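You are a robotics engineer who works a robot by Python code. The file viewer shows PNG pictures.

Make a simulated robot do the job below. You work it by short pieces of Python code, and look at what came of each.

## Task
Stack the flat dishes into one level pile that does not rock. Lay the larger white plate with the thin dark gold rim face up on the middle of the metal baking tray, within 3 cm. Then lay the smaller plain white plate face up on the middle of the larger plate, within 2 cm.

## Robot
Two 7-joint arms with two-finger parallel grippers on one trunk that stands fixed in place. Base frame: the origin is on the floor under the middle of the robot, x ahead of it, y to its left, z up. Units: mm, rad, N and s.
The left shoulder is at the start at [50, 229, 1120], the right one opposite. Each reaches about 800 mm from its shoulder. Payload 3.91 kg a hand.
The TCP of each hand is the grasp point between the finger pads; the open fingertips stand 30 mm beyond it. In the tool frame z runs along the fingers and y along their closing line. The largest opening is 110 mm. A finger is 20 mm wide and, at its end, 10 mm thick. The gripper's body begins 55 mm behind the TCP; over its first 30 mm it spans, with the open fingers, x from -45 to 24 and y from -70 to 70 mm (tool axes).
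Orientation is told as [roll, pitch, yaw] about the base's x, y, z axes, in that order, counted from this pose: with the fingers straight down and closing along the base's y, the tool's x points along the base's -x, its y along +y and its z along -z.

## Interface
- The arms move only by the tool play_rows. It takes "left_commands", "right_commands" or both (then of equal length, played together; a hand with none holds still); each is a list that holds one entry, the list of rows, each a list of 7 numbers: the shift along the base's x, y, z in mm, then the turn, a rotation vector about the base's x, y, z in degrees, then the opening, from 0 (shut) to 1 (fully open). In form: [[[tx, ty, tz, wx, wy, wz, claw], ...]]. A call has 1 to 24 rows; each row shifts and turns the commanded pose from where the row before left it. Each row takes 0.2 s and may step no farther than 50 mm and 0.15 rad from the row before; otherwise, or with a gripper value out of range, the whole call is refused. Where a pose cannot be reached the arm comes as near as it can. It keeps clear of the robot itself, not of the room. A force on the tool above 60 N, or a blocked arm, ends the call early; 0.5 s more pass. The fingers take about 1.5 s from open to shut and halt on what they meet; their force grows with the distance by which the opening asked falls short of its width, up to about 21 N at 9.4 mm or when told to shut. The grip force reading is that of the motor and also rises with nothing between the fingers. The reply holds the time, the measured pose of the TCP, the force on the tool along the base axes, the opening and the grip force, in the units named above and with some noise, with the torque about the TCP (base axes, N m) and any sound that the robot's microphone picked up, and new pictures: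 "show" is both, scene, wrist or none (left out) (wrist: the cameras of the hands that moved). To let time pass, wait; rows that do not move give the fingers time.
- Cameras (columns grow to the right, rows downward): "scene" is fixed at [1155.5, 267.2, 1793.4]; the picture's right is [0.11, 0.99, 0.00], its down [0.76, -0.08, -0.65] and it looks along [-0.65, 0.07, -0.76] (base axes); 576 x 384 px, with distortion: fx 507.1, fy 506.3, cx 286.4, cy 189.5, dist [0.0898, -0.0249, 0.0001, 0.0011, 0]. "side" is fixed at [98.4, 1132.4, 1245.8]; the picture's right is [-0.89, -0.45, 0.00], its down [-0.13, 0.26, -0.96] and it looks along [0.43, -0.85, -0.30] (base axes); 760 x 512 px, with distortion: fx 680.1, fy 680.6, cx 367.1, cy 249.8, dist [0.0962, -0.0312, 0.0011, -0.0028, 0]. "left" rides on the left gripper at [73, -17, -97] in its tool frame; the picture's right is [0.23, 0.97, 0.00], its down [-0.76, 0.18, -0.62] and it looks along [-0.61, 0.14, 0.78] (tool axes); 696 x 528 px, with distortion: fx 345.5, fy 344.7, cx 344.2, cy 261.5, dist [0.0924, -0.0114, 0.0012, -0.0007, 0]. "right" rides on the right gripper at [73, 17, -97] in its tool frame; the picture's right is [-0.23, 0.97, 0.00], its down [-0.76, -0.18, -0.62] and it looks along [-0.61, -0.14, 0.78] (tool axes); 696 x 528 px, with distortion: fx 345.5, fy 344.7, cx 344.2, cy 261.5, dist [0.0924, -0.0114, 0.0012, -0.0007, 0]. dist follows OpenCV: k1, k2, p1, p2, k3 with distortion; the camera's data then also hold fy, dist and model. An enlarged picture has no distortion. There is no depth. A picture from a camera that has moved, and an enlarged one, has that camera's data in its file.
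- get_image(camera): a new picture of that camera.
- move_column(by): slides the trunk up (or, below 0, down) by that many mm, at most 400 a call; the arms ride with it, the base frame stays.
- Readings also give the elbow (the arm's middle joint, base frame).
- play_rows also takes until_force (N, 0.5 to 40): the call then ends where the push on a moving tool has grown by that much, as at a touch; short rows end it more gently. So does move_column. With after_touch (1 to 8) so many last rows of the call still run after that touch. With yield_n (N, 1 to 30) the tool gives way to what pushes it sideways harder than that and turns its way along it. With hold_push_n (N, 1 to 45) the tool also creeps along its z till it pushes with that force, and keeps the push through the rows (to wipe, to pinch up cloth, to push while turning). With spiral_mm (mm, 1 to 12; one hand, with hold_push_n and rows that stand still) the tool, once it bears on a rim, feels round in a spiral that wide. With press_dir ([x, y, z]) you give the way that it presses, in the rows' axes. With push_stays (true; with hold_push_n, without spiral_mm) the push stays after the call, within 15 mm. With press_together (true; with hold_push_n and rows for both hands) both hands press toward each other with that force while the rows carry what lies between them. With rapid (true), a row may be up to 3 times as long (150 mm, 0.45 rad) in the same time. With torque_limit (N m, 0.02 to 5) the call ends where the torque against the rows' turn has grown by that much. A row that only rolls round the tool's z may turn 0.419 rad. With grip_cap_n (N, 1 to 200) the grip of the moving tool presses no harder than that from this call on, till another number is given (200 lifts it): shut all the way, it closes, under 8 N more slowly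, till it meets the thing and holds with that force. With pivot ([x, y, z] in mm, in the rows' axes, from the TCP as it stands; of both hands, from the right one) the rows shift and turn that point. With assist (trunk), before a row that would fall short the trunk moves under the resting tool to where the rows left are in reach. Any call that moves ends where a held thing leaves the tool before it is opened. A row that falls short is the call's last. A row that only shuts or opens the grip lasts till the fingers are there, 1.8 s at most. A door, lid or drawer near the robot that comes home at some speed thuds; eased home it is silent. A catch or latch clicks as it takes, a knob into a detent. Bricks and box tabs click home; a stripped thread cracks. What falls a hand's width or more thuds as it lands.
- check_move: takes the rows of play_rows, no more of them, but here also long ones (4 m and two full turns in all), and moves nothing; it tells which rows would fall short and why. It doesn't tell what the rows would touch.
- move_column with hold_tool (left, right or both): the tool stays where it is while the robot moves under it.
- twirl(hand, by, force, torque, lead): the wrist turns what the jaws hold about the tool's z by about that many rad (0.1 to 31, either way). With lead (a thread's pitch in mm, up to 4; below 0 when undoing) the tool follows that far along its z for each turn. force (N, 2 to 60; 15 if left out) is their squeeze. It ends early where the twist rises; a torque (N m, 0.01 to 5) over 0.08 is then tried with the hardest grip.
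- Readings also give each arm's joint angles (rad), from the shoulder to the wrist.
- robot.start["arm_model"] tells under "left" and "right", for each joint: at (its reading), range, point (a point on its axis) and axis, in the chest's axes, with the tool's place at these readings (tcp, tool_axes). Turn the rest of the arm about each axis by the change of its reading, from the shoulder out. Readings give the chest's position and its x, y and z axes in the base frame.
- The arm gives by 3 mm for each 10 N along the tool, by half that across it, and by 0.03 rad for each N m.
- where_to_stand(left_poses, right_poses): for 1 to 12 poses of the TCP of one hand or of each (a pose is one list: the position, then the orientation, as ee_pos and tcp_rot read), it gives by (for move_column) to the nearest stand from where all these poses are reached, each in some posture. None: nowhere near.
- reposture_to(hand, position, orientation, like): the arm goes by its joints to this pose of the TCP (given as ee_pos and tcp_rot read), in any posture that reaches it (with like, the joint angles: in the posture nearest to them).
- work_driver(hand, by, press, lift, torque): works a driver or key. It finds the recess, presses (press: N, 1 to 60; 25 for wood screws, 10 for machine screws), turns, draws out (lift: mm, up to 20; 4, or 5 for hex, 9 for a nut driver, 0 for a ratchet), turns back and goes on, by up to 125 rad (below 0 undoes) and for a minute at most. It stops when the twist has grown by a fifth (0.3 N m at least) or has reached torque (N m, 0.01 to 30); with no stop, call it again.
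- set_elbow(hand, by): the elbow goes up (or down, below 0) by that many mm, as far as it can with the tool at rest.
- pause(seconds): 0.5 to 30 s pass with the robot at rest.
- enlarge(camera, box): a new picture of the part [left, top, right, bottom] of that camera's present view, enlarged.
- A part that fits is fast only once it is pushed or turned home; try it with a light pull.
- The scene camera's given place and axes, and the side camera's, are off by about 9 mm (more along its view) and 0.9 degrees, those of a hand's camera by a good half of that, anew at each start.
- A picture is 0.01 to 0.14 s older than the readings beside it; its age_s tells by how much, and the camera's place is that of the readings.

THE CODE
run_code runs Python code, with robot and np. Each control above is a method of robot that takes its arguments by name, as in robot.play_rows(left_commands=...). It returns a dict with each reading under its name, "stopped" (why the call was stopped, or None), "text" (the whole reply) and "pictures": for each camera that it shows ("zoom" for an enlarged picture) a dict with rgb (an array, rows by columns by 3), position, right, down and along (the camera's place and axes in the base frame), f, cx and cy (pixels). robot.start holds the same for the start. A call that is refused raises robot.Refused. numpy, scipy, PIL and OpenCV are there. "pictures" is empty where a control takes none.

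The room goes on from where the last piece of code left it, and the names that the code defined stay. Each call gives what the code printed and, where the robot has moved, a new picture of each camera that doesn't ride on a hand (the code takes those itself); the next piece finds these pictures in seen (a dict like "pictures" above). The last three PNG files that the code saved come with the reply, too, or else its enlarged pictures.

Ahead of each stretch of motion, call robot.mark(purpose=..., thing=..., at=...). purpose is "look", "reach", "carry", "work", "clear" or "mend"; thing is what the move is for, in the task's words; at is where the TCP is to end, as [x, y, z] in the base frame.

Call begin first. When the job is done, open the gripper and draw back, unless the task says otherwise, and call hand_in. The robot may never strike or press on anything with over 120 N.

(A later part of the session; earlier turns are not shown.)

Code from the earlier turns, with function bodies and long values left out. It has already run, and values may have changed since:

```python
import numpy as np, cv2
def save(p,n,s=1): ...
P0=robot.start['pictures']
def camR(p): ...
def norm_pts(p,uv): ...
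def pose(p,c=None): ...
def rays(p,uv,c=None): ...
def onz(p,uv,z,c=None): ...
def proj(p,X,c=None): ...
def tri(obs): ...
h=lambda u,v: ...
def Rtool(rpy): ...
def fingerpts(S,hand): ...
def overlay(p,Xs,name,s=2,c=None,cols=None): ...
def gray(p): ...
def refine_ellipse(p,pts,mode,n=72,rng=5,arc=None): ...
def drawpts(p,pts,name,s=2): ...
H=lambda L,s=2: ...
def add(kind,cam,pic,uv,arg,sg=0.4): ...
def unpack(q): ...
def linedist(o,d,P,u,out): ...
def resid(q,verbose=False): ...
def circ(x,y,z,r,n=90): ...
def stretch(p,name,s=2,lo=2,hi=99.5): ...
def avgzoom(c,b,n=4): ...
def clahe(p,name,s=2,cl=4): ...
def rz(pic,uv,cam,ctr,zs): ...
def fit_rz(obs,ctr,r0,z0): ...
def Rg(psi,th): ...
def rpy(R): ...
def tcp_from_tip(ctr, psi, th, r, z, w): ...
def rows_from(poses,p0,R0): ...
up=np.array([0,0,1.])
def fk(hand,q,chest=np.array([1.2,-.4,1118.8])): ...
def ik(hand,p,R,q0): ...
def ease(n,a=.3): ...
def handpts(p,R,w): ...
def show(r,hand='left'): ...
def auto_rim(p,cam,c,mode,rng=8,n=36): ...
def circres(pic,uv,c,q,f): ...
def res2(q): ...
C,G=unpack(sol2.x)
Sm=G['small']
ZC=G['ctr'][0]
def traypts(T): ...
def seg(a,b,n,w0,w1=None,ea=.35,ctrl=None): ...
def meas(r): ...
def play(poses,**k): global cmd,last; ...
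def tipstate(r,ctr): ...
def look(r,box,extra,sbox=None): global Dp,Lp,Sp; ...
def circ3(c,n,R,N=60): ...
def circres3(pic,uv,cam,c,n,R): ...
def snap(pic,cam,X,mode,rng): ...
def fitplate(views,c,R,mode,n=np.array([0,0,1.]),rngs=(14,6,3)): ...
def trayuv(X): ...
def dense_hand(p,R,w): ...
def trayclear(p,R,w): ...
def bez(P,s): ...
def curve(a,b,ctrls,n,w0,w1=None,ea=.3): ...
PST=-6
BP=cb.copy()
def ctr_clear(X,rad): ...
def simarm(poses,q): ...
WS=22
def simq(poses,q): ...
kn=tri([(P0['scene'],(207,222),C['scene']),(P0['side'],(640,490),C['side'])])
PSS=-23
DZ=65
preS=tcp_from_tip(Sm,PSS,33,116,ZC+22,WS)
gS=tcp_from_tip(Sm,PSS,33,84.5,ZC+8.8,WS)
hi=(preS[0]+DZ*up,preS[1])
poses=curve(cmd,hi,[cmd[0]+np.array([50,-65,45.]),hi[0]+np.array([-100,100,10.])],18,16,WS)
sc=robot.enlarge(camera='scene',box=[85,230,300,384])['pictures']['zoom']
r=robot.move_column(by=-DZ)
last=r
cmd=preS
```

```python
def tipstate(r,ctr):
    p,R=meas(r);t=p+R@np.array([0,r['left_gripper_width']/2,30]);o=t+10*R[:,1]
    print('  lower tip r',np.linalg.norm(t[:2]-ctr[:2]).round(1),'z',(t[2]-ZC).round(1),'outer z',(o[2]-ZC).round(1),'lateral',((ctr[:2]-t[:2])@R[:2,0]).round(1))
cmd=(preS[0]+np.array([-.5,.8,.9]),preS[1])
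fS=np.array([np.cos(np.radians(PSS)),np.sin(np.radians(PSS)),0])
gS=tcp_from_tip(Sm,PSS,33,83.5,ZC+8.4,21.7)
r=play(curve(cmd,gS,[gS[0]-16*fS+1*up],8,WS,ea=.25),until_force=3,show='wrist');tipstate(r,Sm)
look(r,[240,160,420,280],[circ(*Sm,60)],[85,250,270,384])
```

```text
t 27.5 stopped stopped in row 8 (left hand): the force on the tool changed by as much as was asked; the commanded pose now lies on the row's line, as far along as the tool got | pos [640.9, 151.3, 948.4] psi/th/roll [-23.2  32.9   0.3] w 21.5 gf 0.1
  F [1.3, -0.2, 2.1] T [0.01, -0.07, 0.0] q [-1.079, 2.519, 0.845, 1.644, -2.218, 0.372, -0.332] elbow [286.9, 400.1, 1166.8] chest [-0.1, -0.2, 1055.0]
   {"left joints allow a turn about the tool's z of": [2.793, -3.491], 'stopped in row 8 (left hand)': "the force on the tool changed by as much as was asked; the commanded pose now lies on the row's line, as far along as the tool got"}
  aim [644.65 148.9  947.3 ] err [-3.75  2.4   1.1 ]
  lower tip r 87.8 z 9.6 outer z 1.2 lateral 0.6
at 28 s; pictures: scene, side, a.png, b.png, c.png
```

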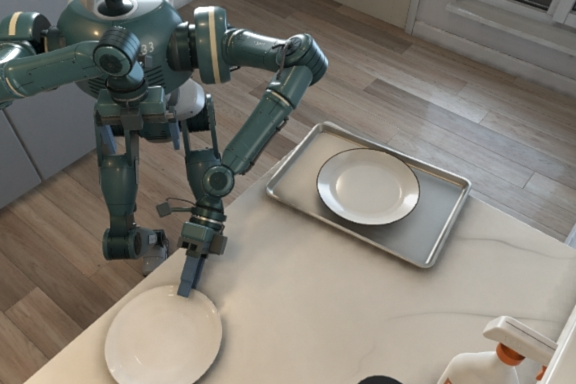

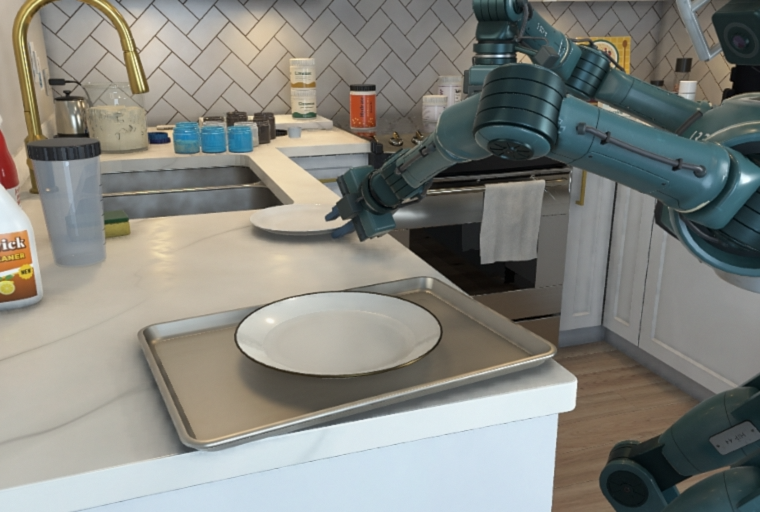

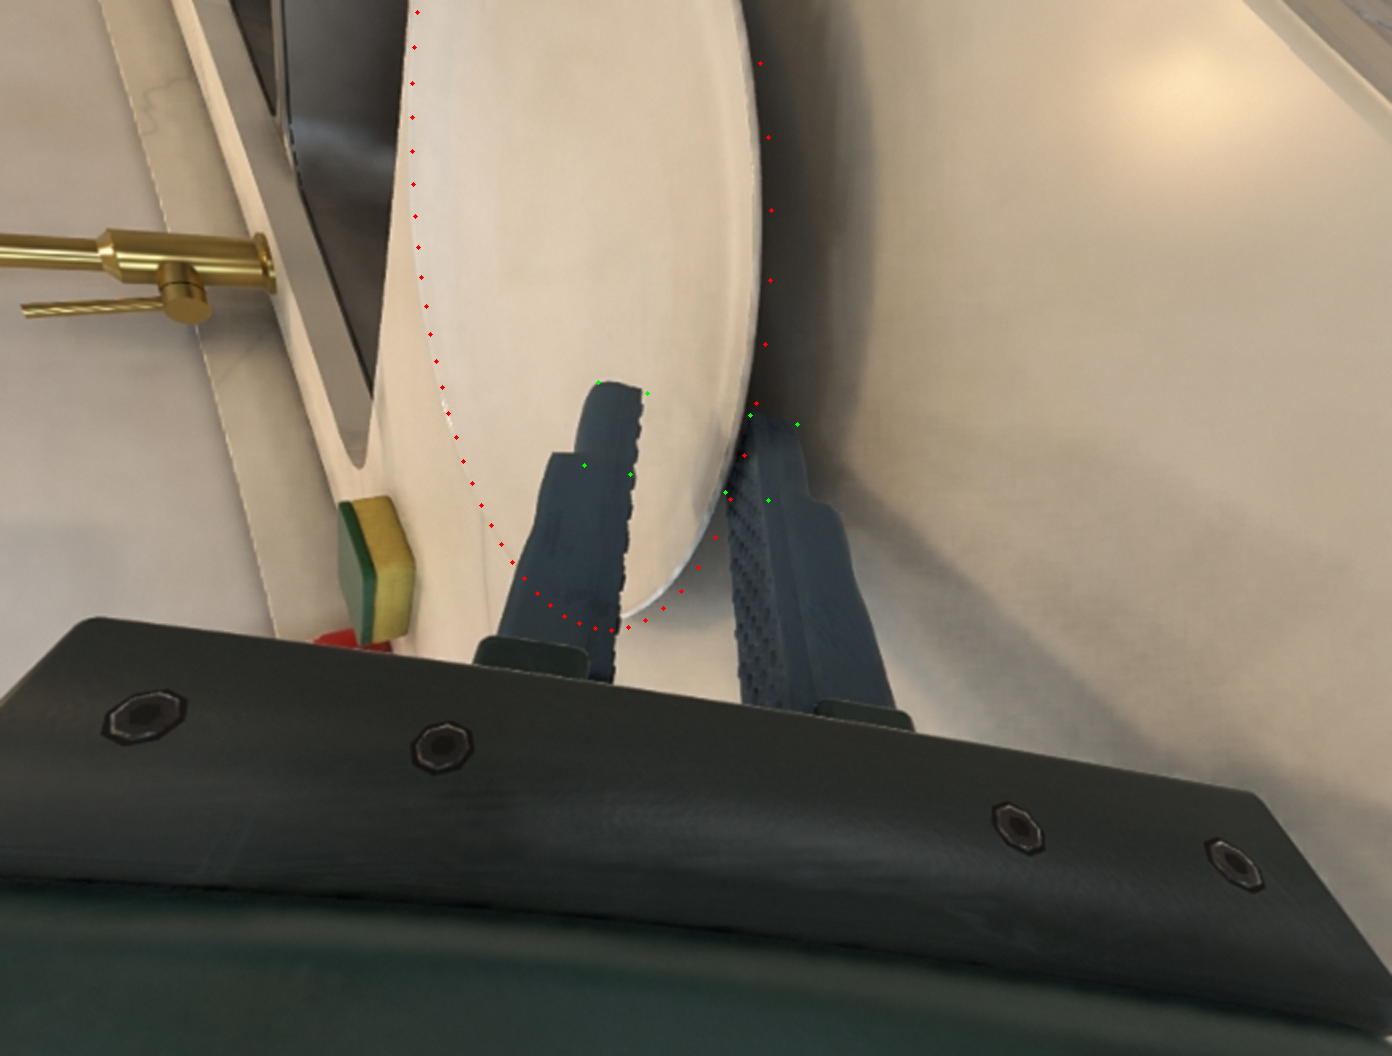

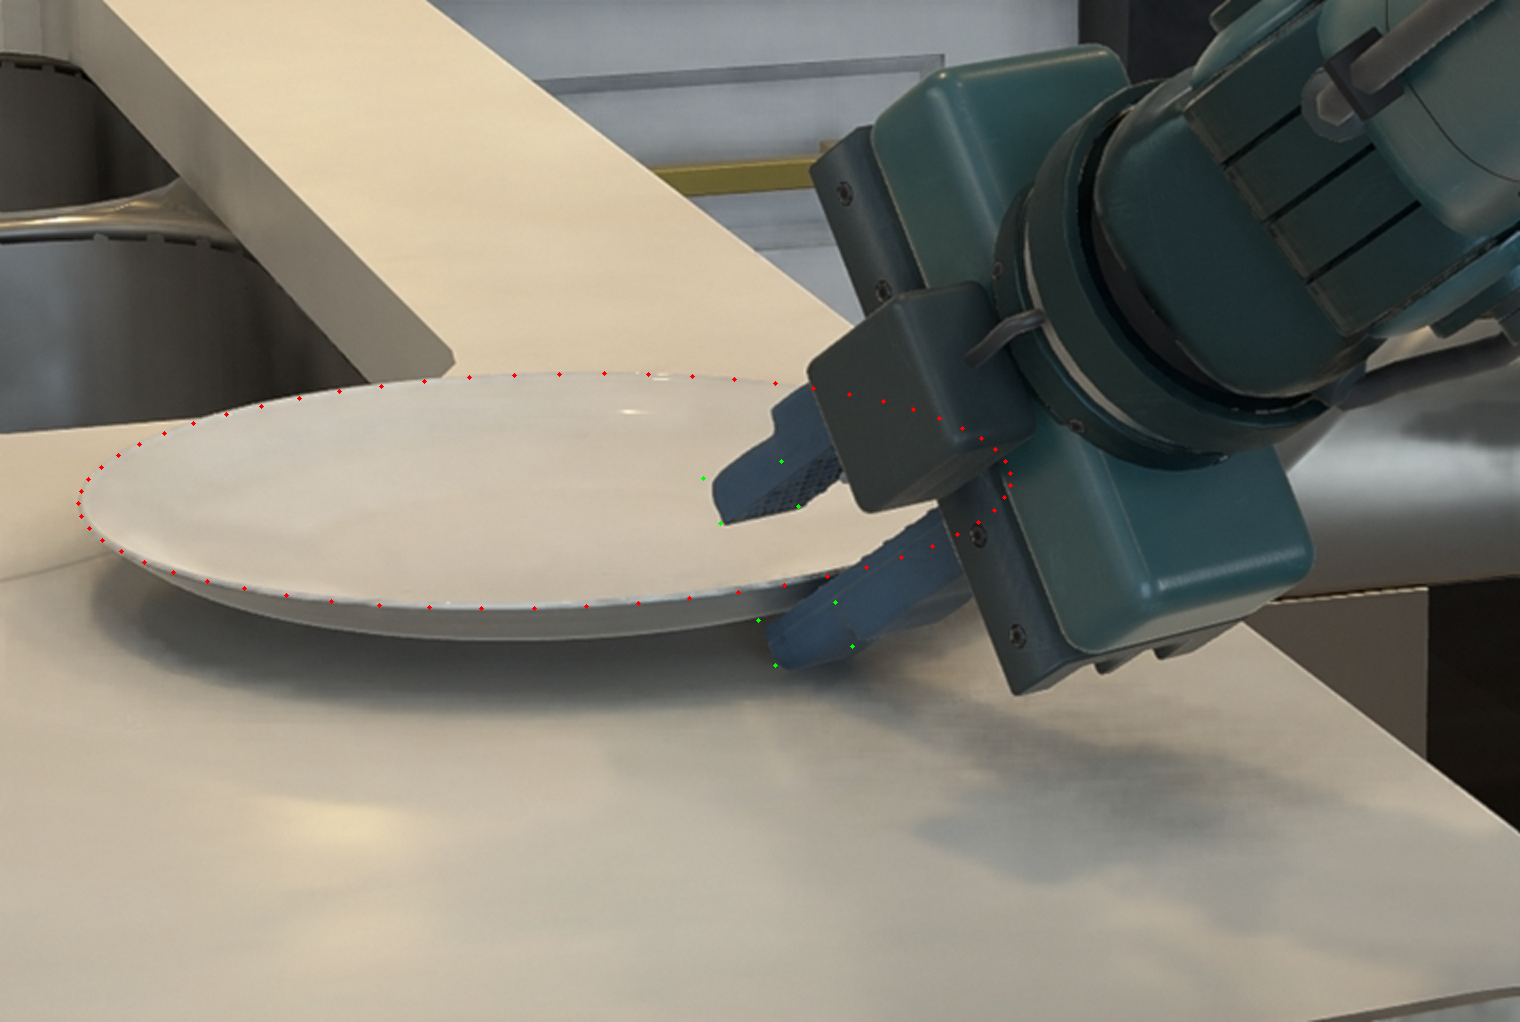

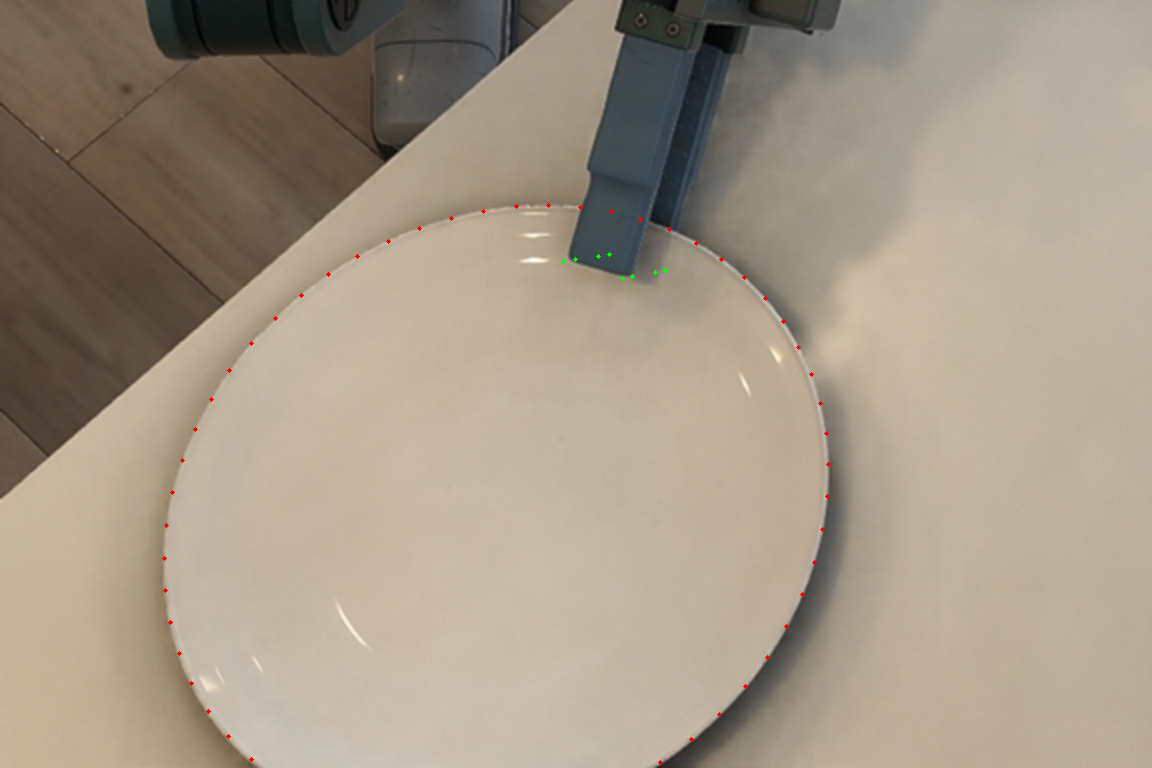

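```python
tg=(cmd[0]+5.5*fS+0.8*up,cmd[1])
r=play([(cmd[0]+2.5*fS+0.8*up,cmd[1],WS/110),(*tg,WS/110)],until_force=6,show='wrist');tipstate(r,Sm)
look(r,[240,160,420,280],[circ(*Sm,60)],[85,250,270,384])
cs,ns=fitplate([(Dp,'side'),(Sp,'scene')],Sm[:3],Sm[3],'edge',rngs=(5,3))
```

```text
t 28.6 stopped stopped in row 2 (left hand): the force on the tool changed by as much as was asked; the commanded pose now lies on the row's line, as far along as the tool got | pos [642.6, 150.5, 947.0] psi/th/roll [-23.1  33.    0.4] w 21.5 gf 0.1
  F [0.6, -0.2, 0.1] T [0.0, -0.05, 0.01] q [-1.075, 2.527, 0.84, 1.634, -2.204, 0.365, -0.337] elbow [286.8, 396.1, 1168.2] chest [-0.1, -0.1, 1055.0]
   {"left joints allow a turn about the tool's z of": [2.793, -3.491], 'stopped in row 2 (left hand)': "the force on the tool changed by as much as was asked; the commanded pose now lies on the row's line, as far along as the tool got"}
  aim [645.96 149.15 949.2 ] err [-3.36  1.35 -2.2 ]
  lower tip r 86.0 z 8.2 outer z -0.2 lateral 0.8
  plate [739.17 108.76 933.21] rim above counter 19.8 tilt xy deg [-0.21  0.03] med res 0.09
at 29 s; pictures: scene, side, a.png, b.png, c.png
```

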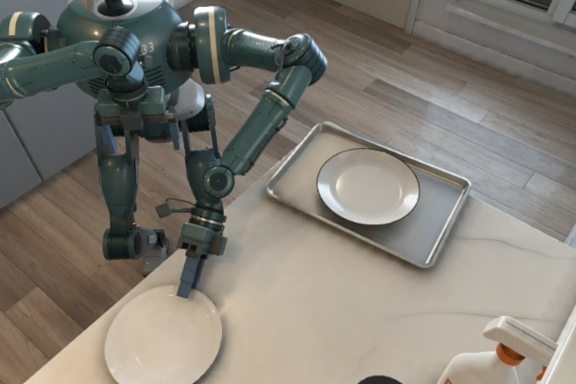

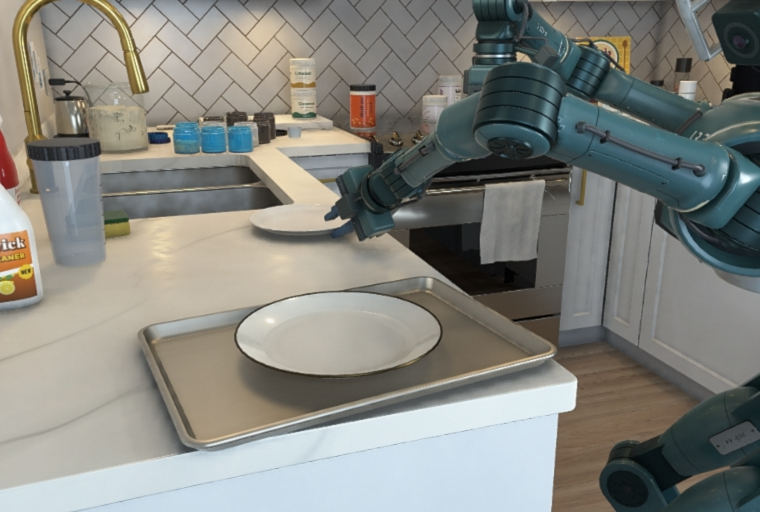

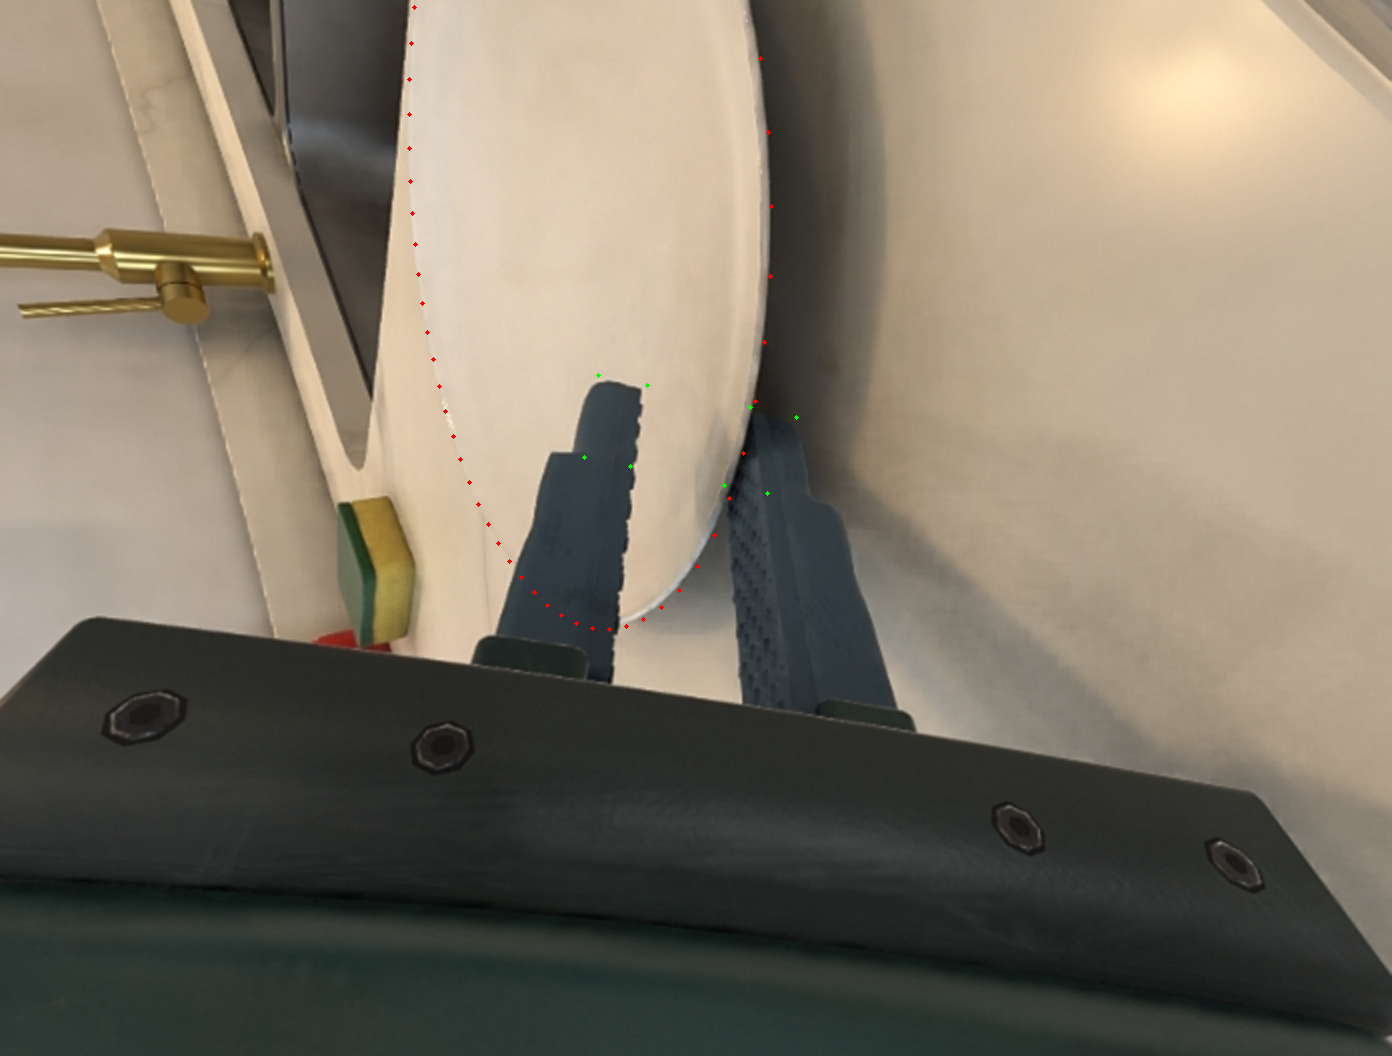

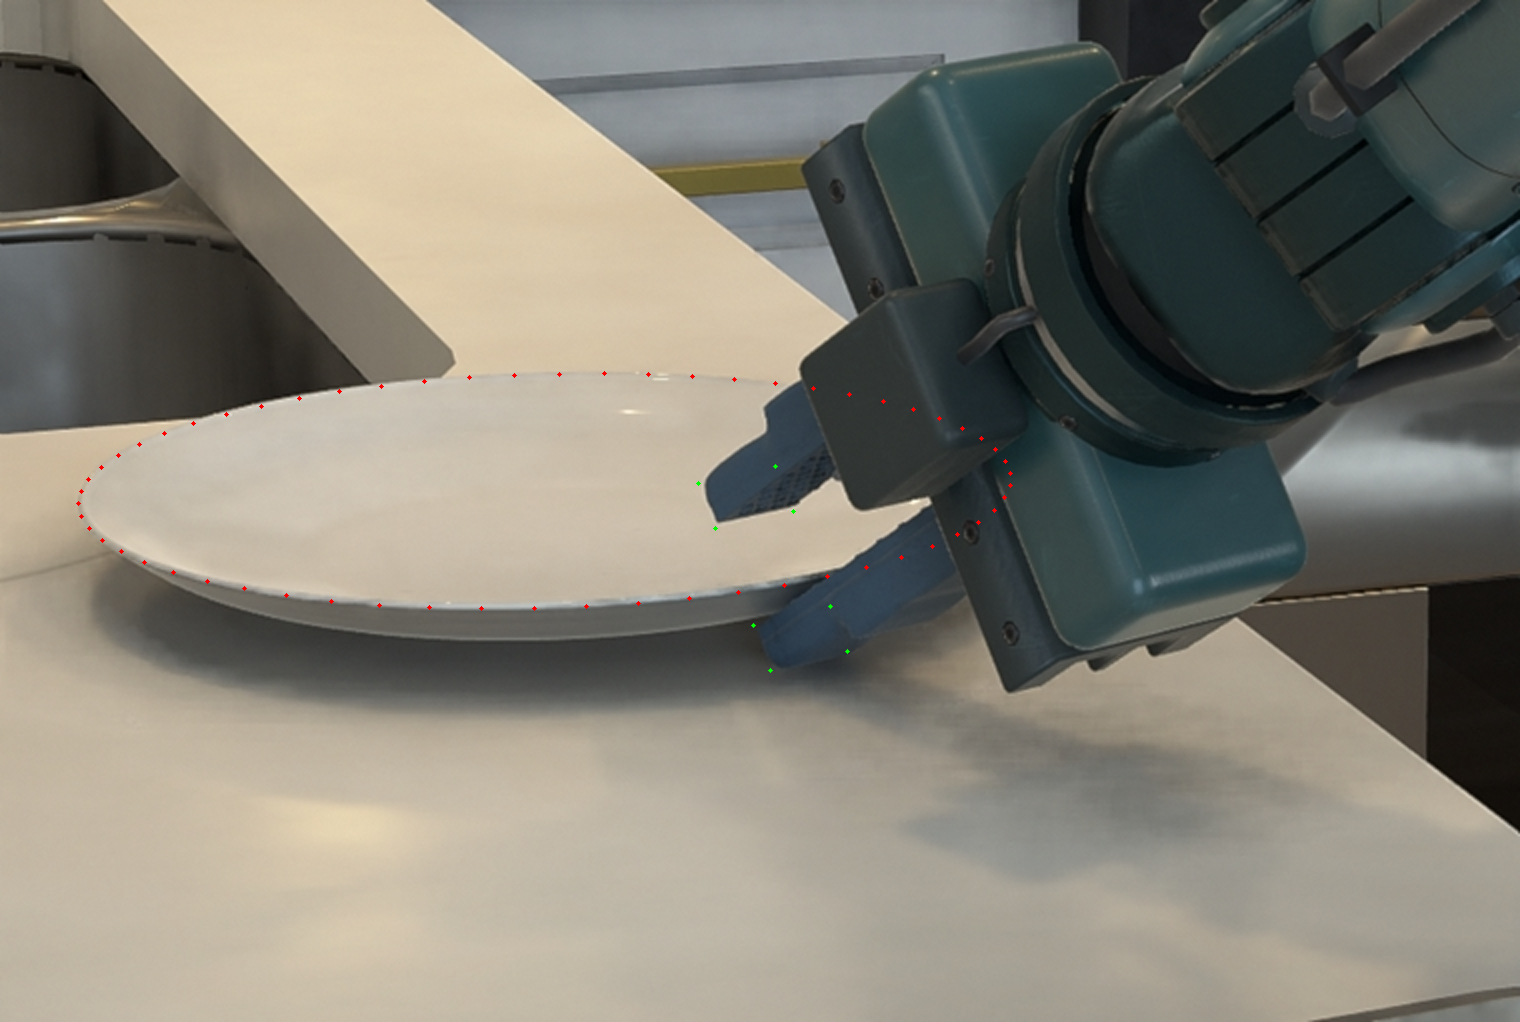

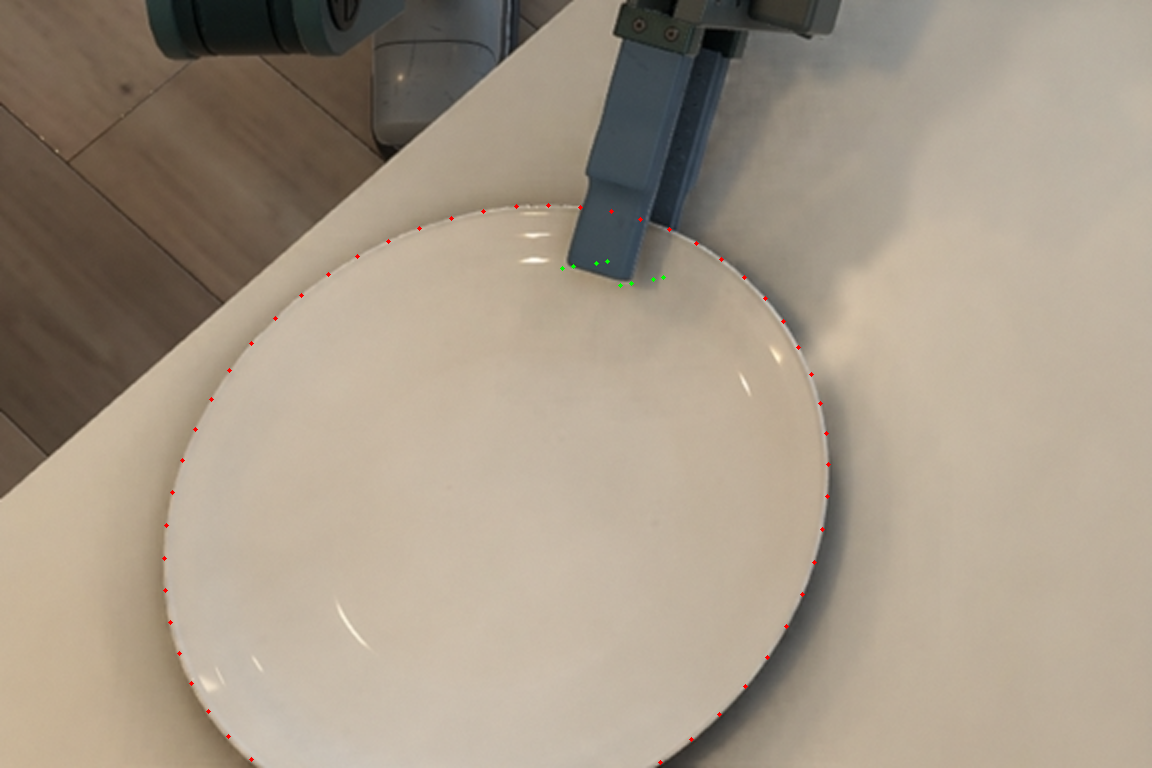

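```python
cmd=(np.array([642.6,150.5,948.0]),Rg(PSS,33))
tg=(cmd[0]+2.5*fS+0.4*up,cmd[1])
r=play([(*tg,WS/110)]+[(*tg,0)]*3,show='wrist');tipstate(r,Sm)
look(r,[230,150,420,280],[circ(*Sm,60)],[85,250,270,384])
```

```text
t 29.9 stopped None | pos [645.1, 149.8, 947.9] psi/th/roll [-23.   33.    0.3] w 3.8 gf 20.9
  F [-0.8, 0.7, -0.8] T [0.05, 0.03, 0.03] q [-1.077, 2.539, 0.834, 1.62, -2.192, 0.36, -0.344] elbow [290.9, 394.3, 1168.5] chest [-0.1, -0.0, 1055.0]
   {'left_mean force': [-0.84, 0.12, -0.49], 'right_mean force': [-0.02, 0.0, 0.07], "left joints allow a turn about the tool's z of": [2.618, -3.491]}
  aim [644.9  149.52 948.4 ] err [ 0.2   0.28 -0.5 ]
  lower tip r 78.6 z 16.5 outer z 8.1 lateral 1.2
at 30 s; pictures: scene, side, a.png, b.png, c.png
```

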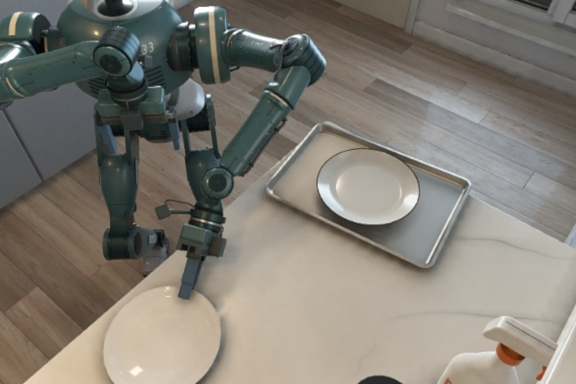

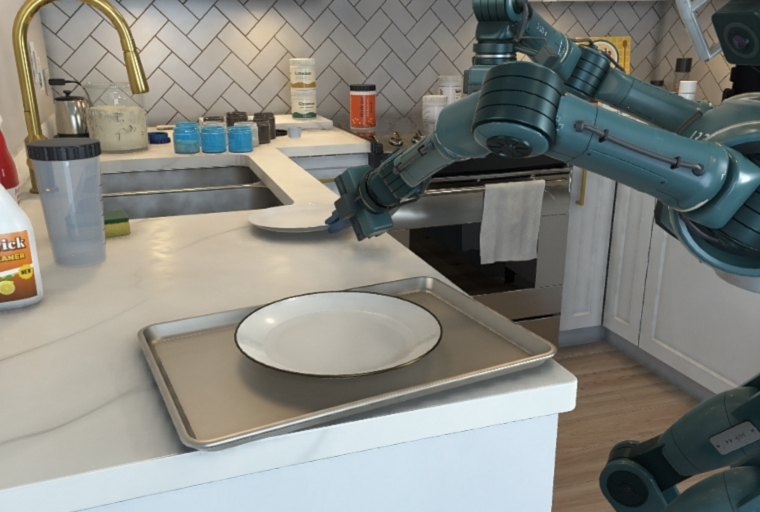

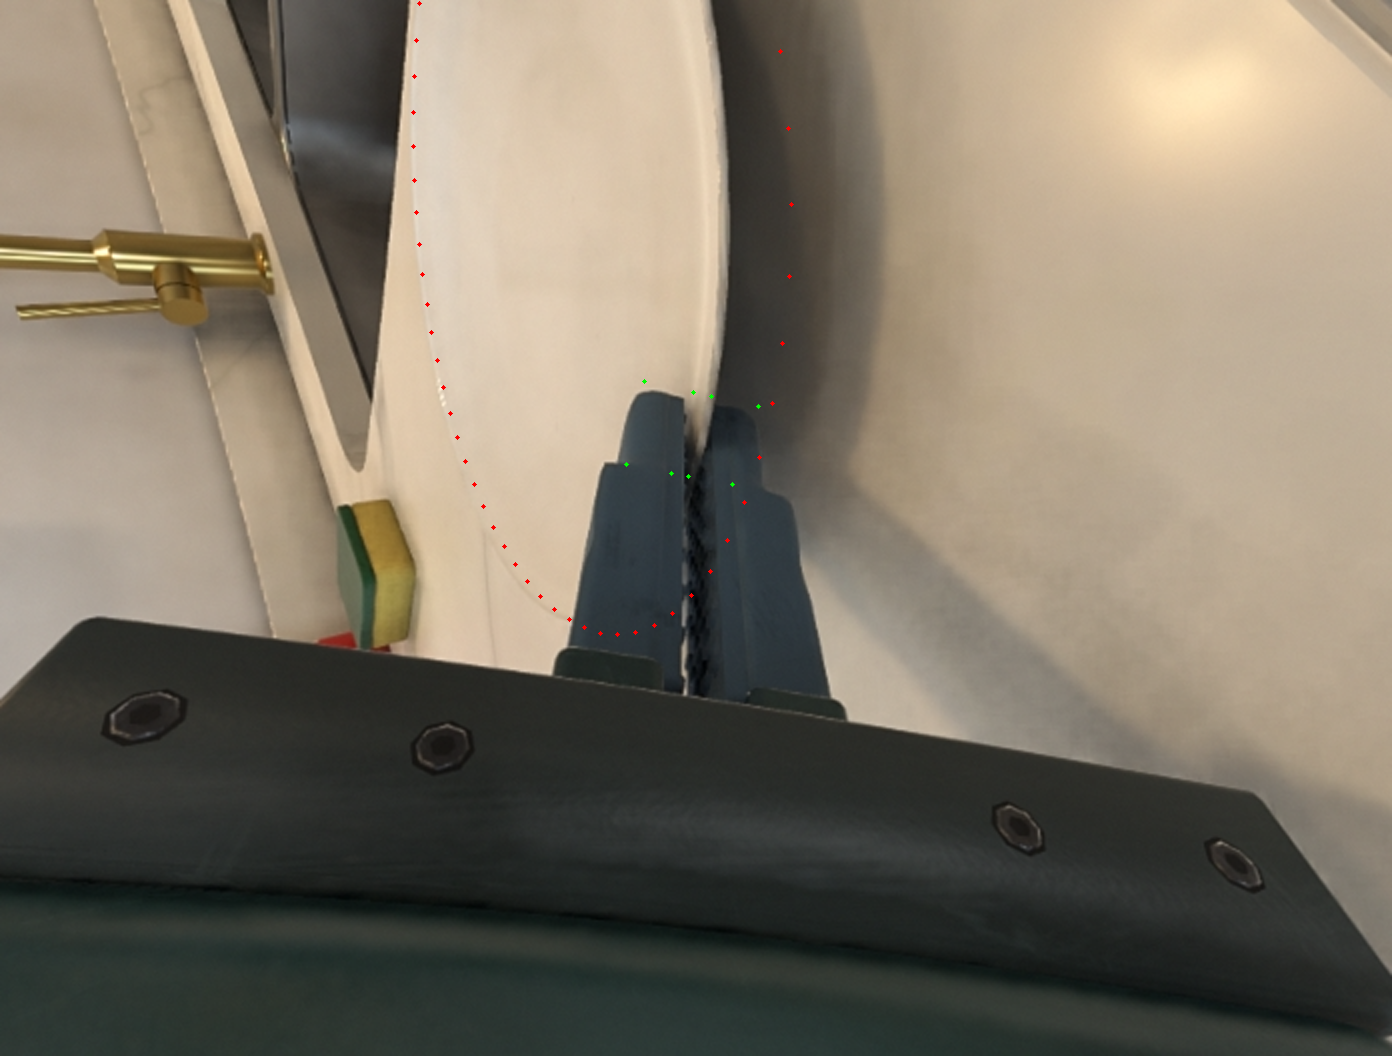

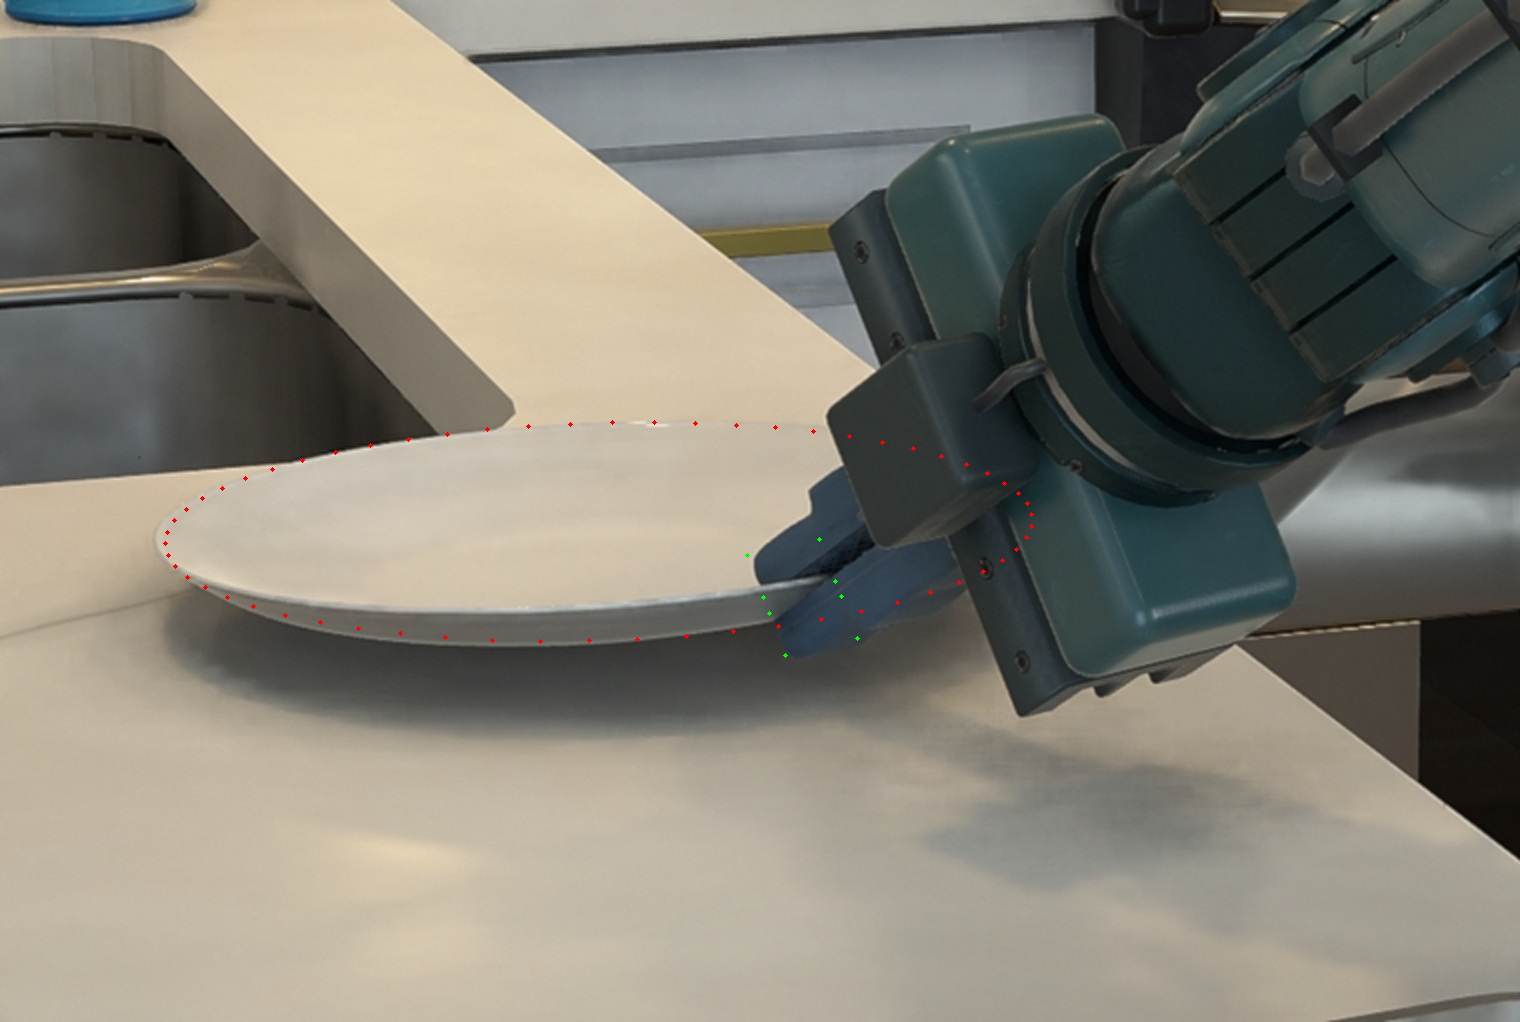

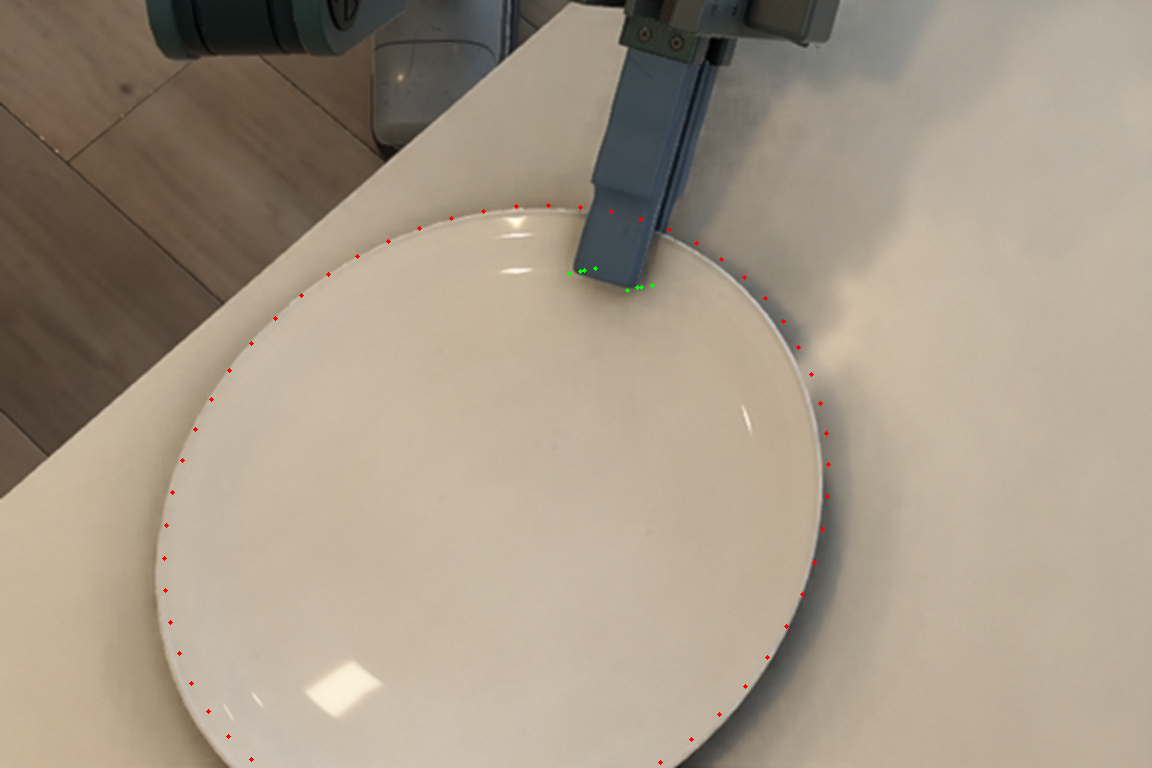

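```python
cs,ns=fitplate([(Dp,'side'),(Sp,'scene')],Sm[:3]+4*fS+3*up,Sm[3],'edge',n=up+.055*fS,rngs=(6,4,3))
pm,Rm=meas(last);cS,nS=Rm.T@(cs-pm),Rm.T@ns;print('in hand',cS,nS)
plS=tcp_from_tip(BP,PST,31,84,ZC+27,4)
robot.mark(purpose='carry',thing='smaller plain white plate',at=[float(v) for v in plS[0]])
tg=(cmd[0]+np.array([-3,5,20.]),Rg(PSS,28))
r=play(seg(cmd,tg,6,0,ea=.4),show='wrist')
pm,Rm=meas(r)
look(r,[230,140,430,275],[circ3(pm+Rm@cS,Rm@nS,Sm[3])],[80,240,275,384])
```

```text
plate [743.93 107.12 935.53] rim above counter 22.1 tilt xy deg [ 2.32 -0.78] med res 0.11
in hand [  0.89 -48.33  96.98] [ 0.   -0.86 -0.51]
t 32.1 stopped None | pos [642.4, 156.0, 969.4] psi/th/roll [-23.   28.2   0.2] w 3.9 gf 20.7
  F [0.1, 0.4, -2.8] T [0.16, 0.32, 0.02] q [-1.105, 2.452, 0.929, 1.679, -2.361, 0.401, -0.267] elbow [278.9, 415.7, 1154.7] chest [0.2, -0.1, 1055.0]
   {"left joints allow a turn about the tool's z of": [3.142, -3.316]}
  aim [641.9  154.52 968.4 ] err [0.5  1.48 1.  ]
at 32 s; pictures: scene, side, a.png, b.png, c.png
```

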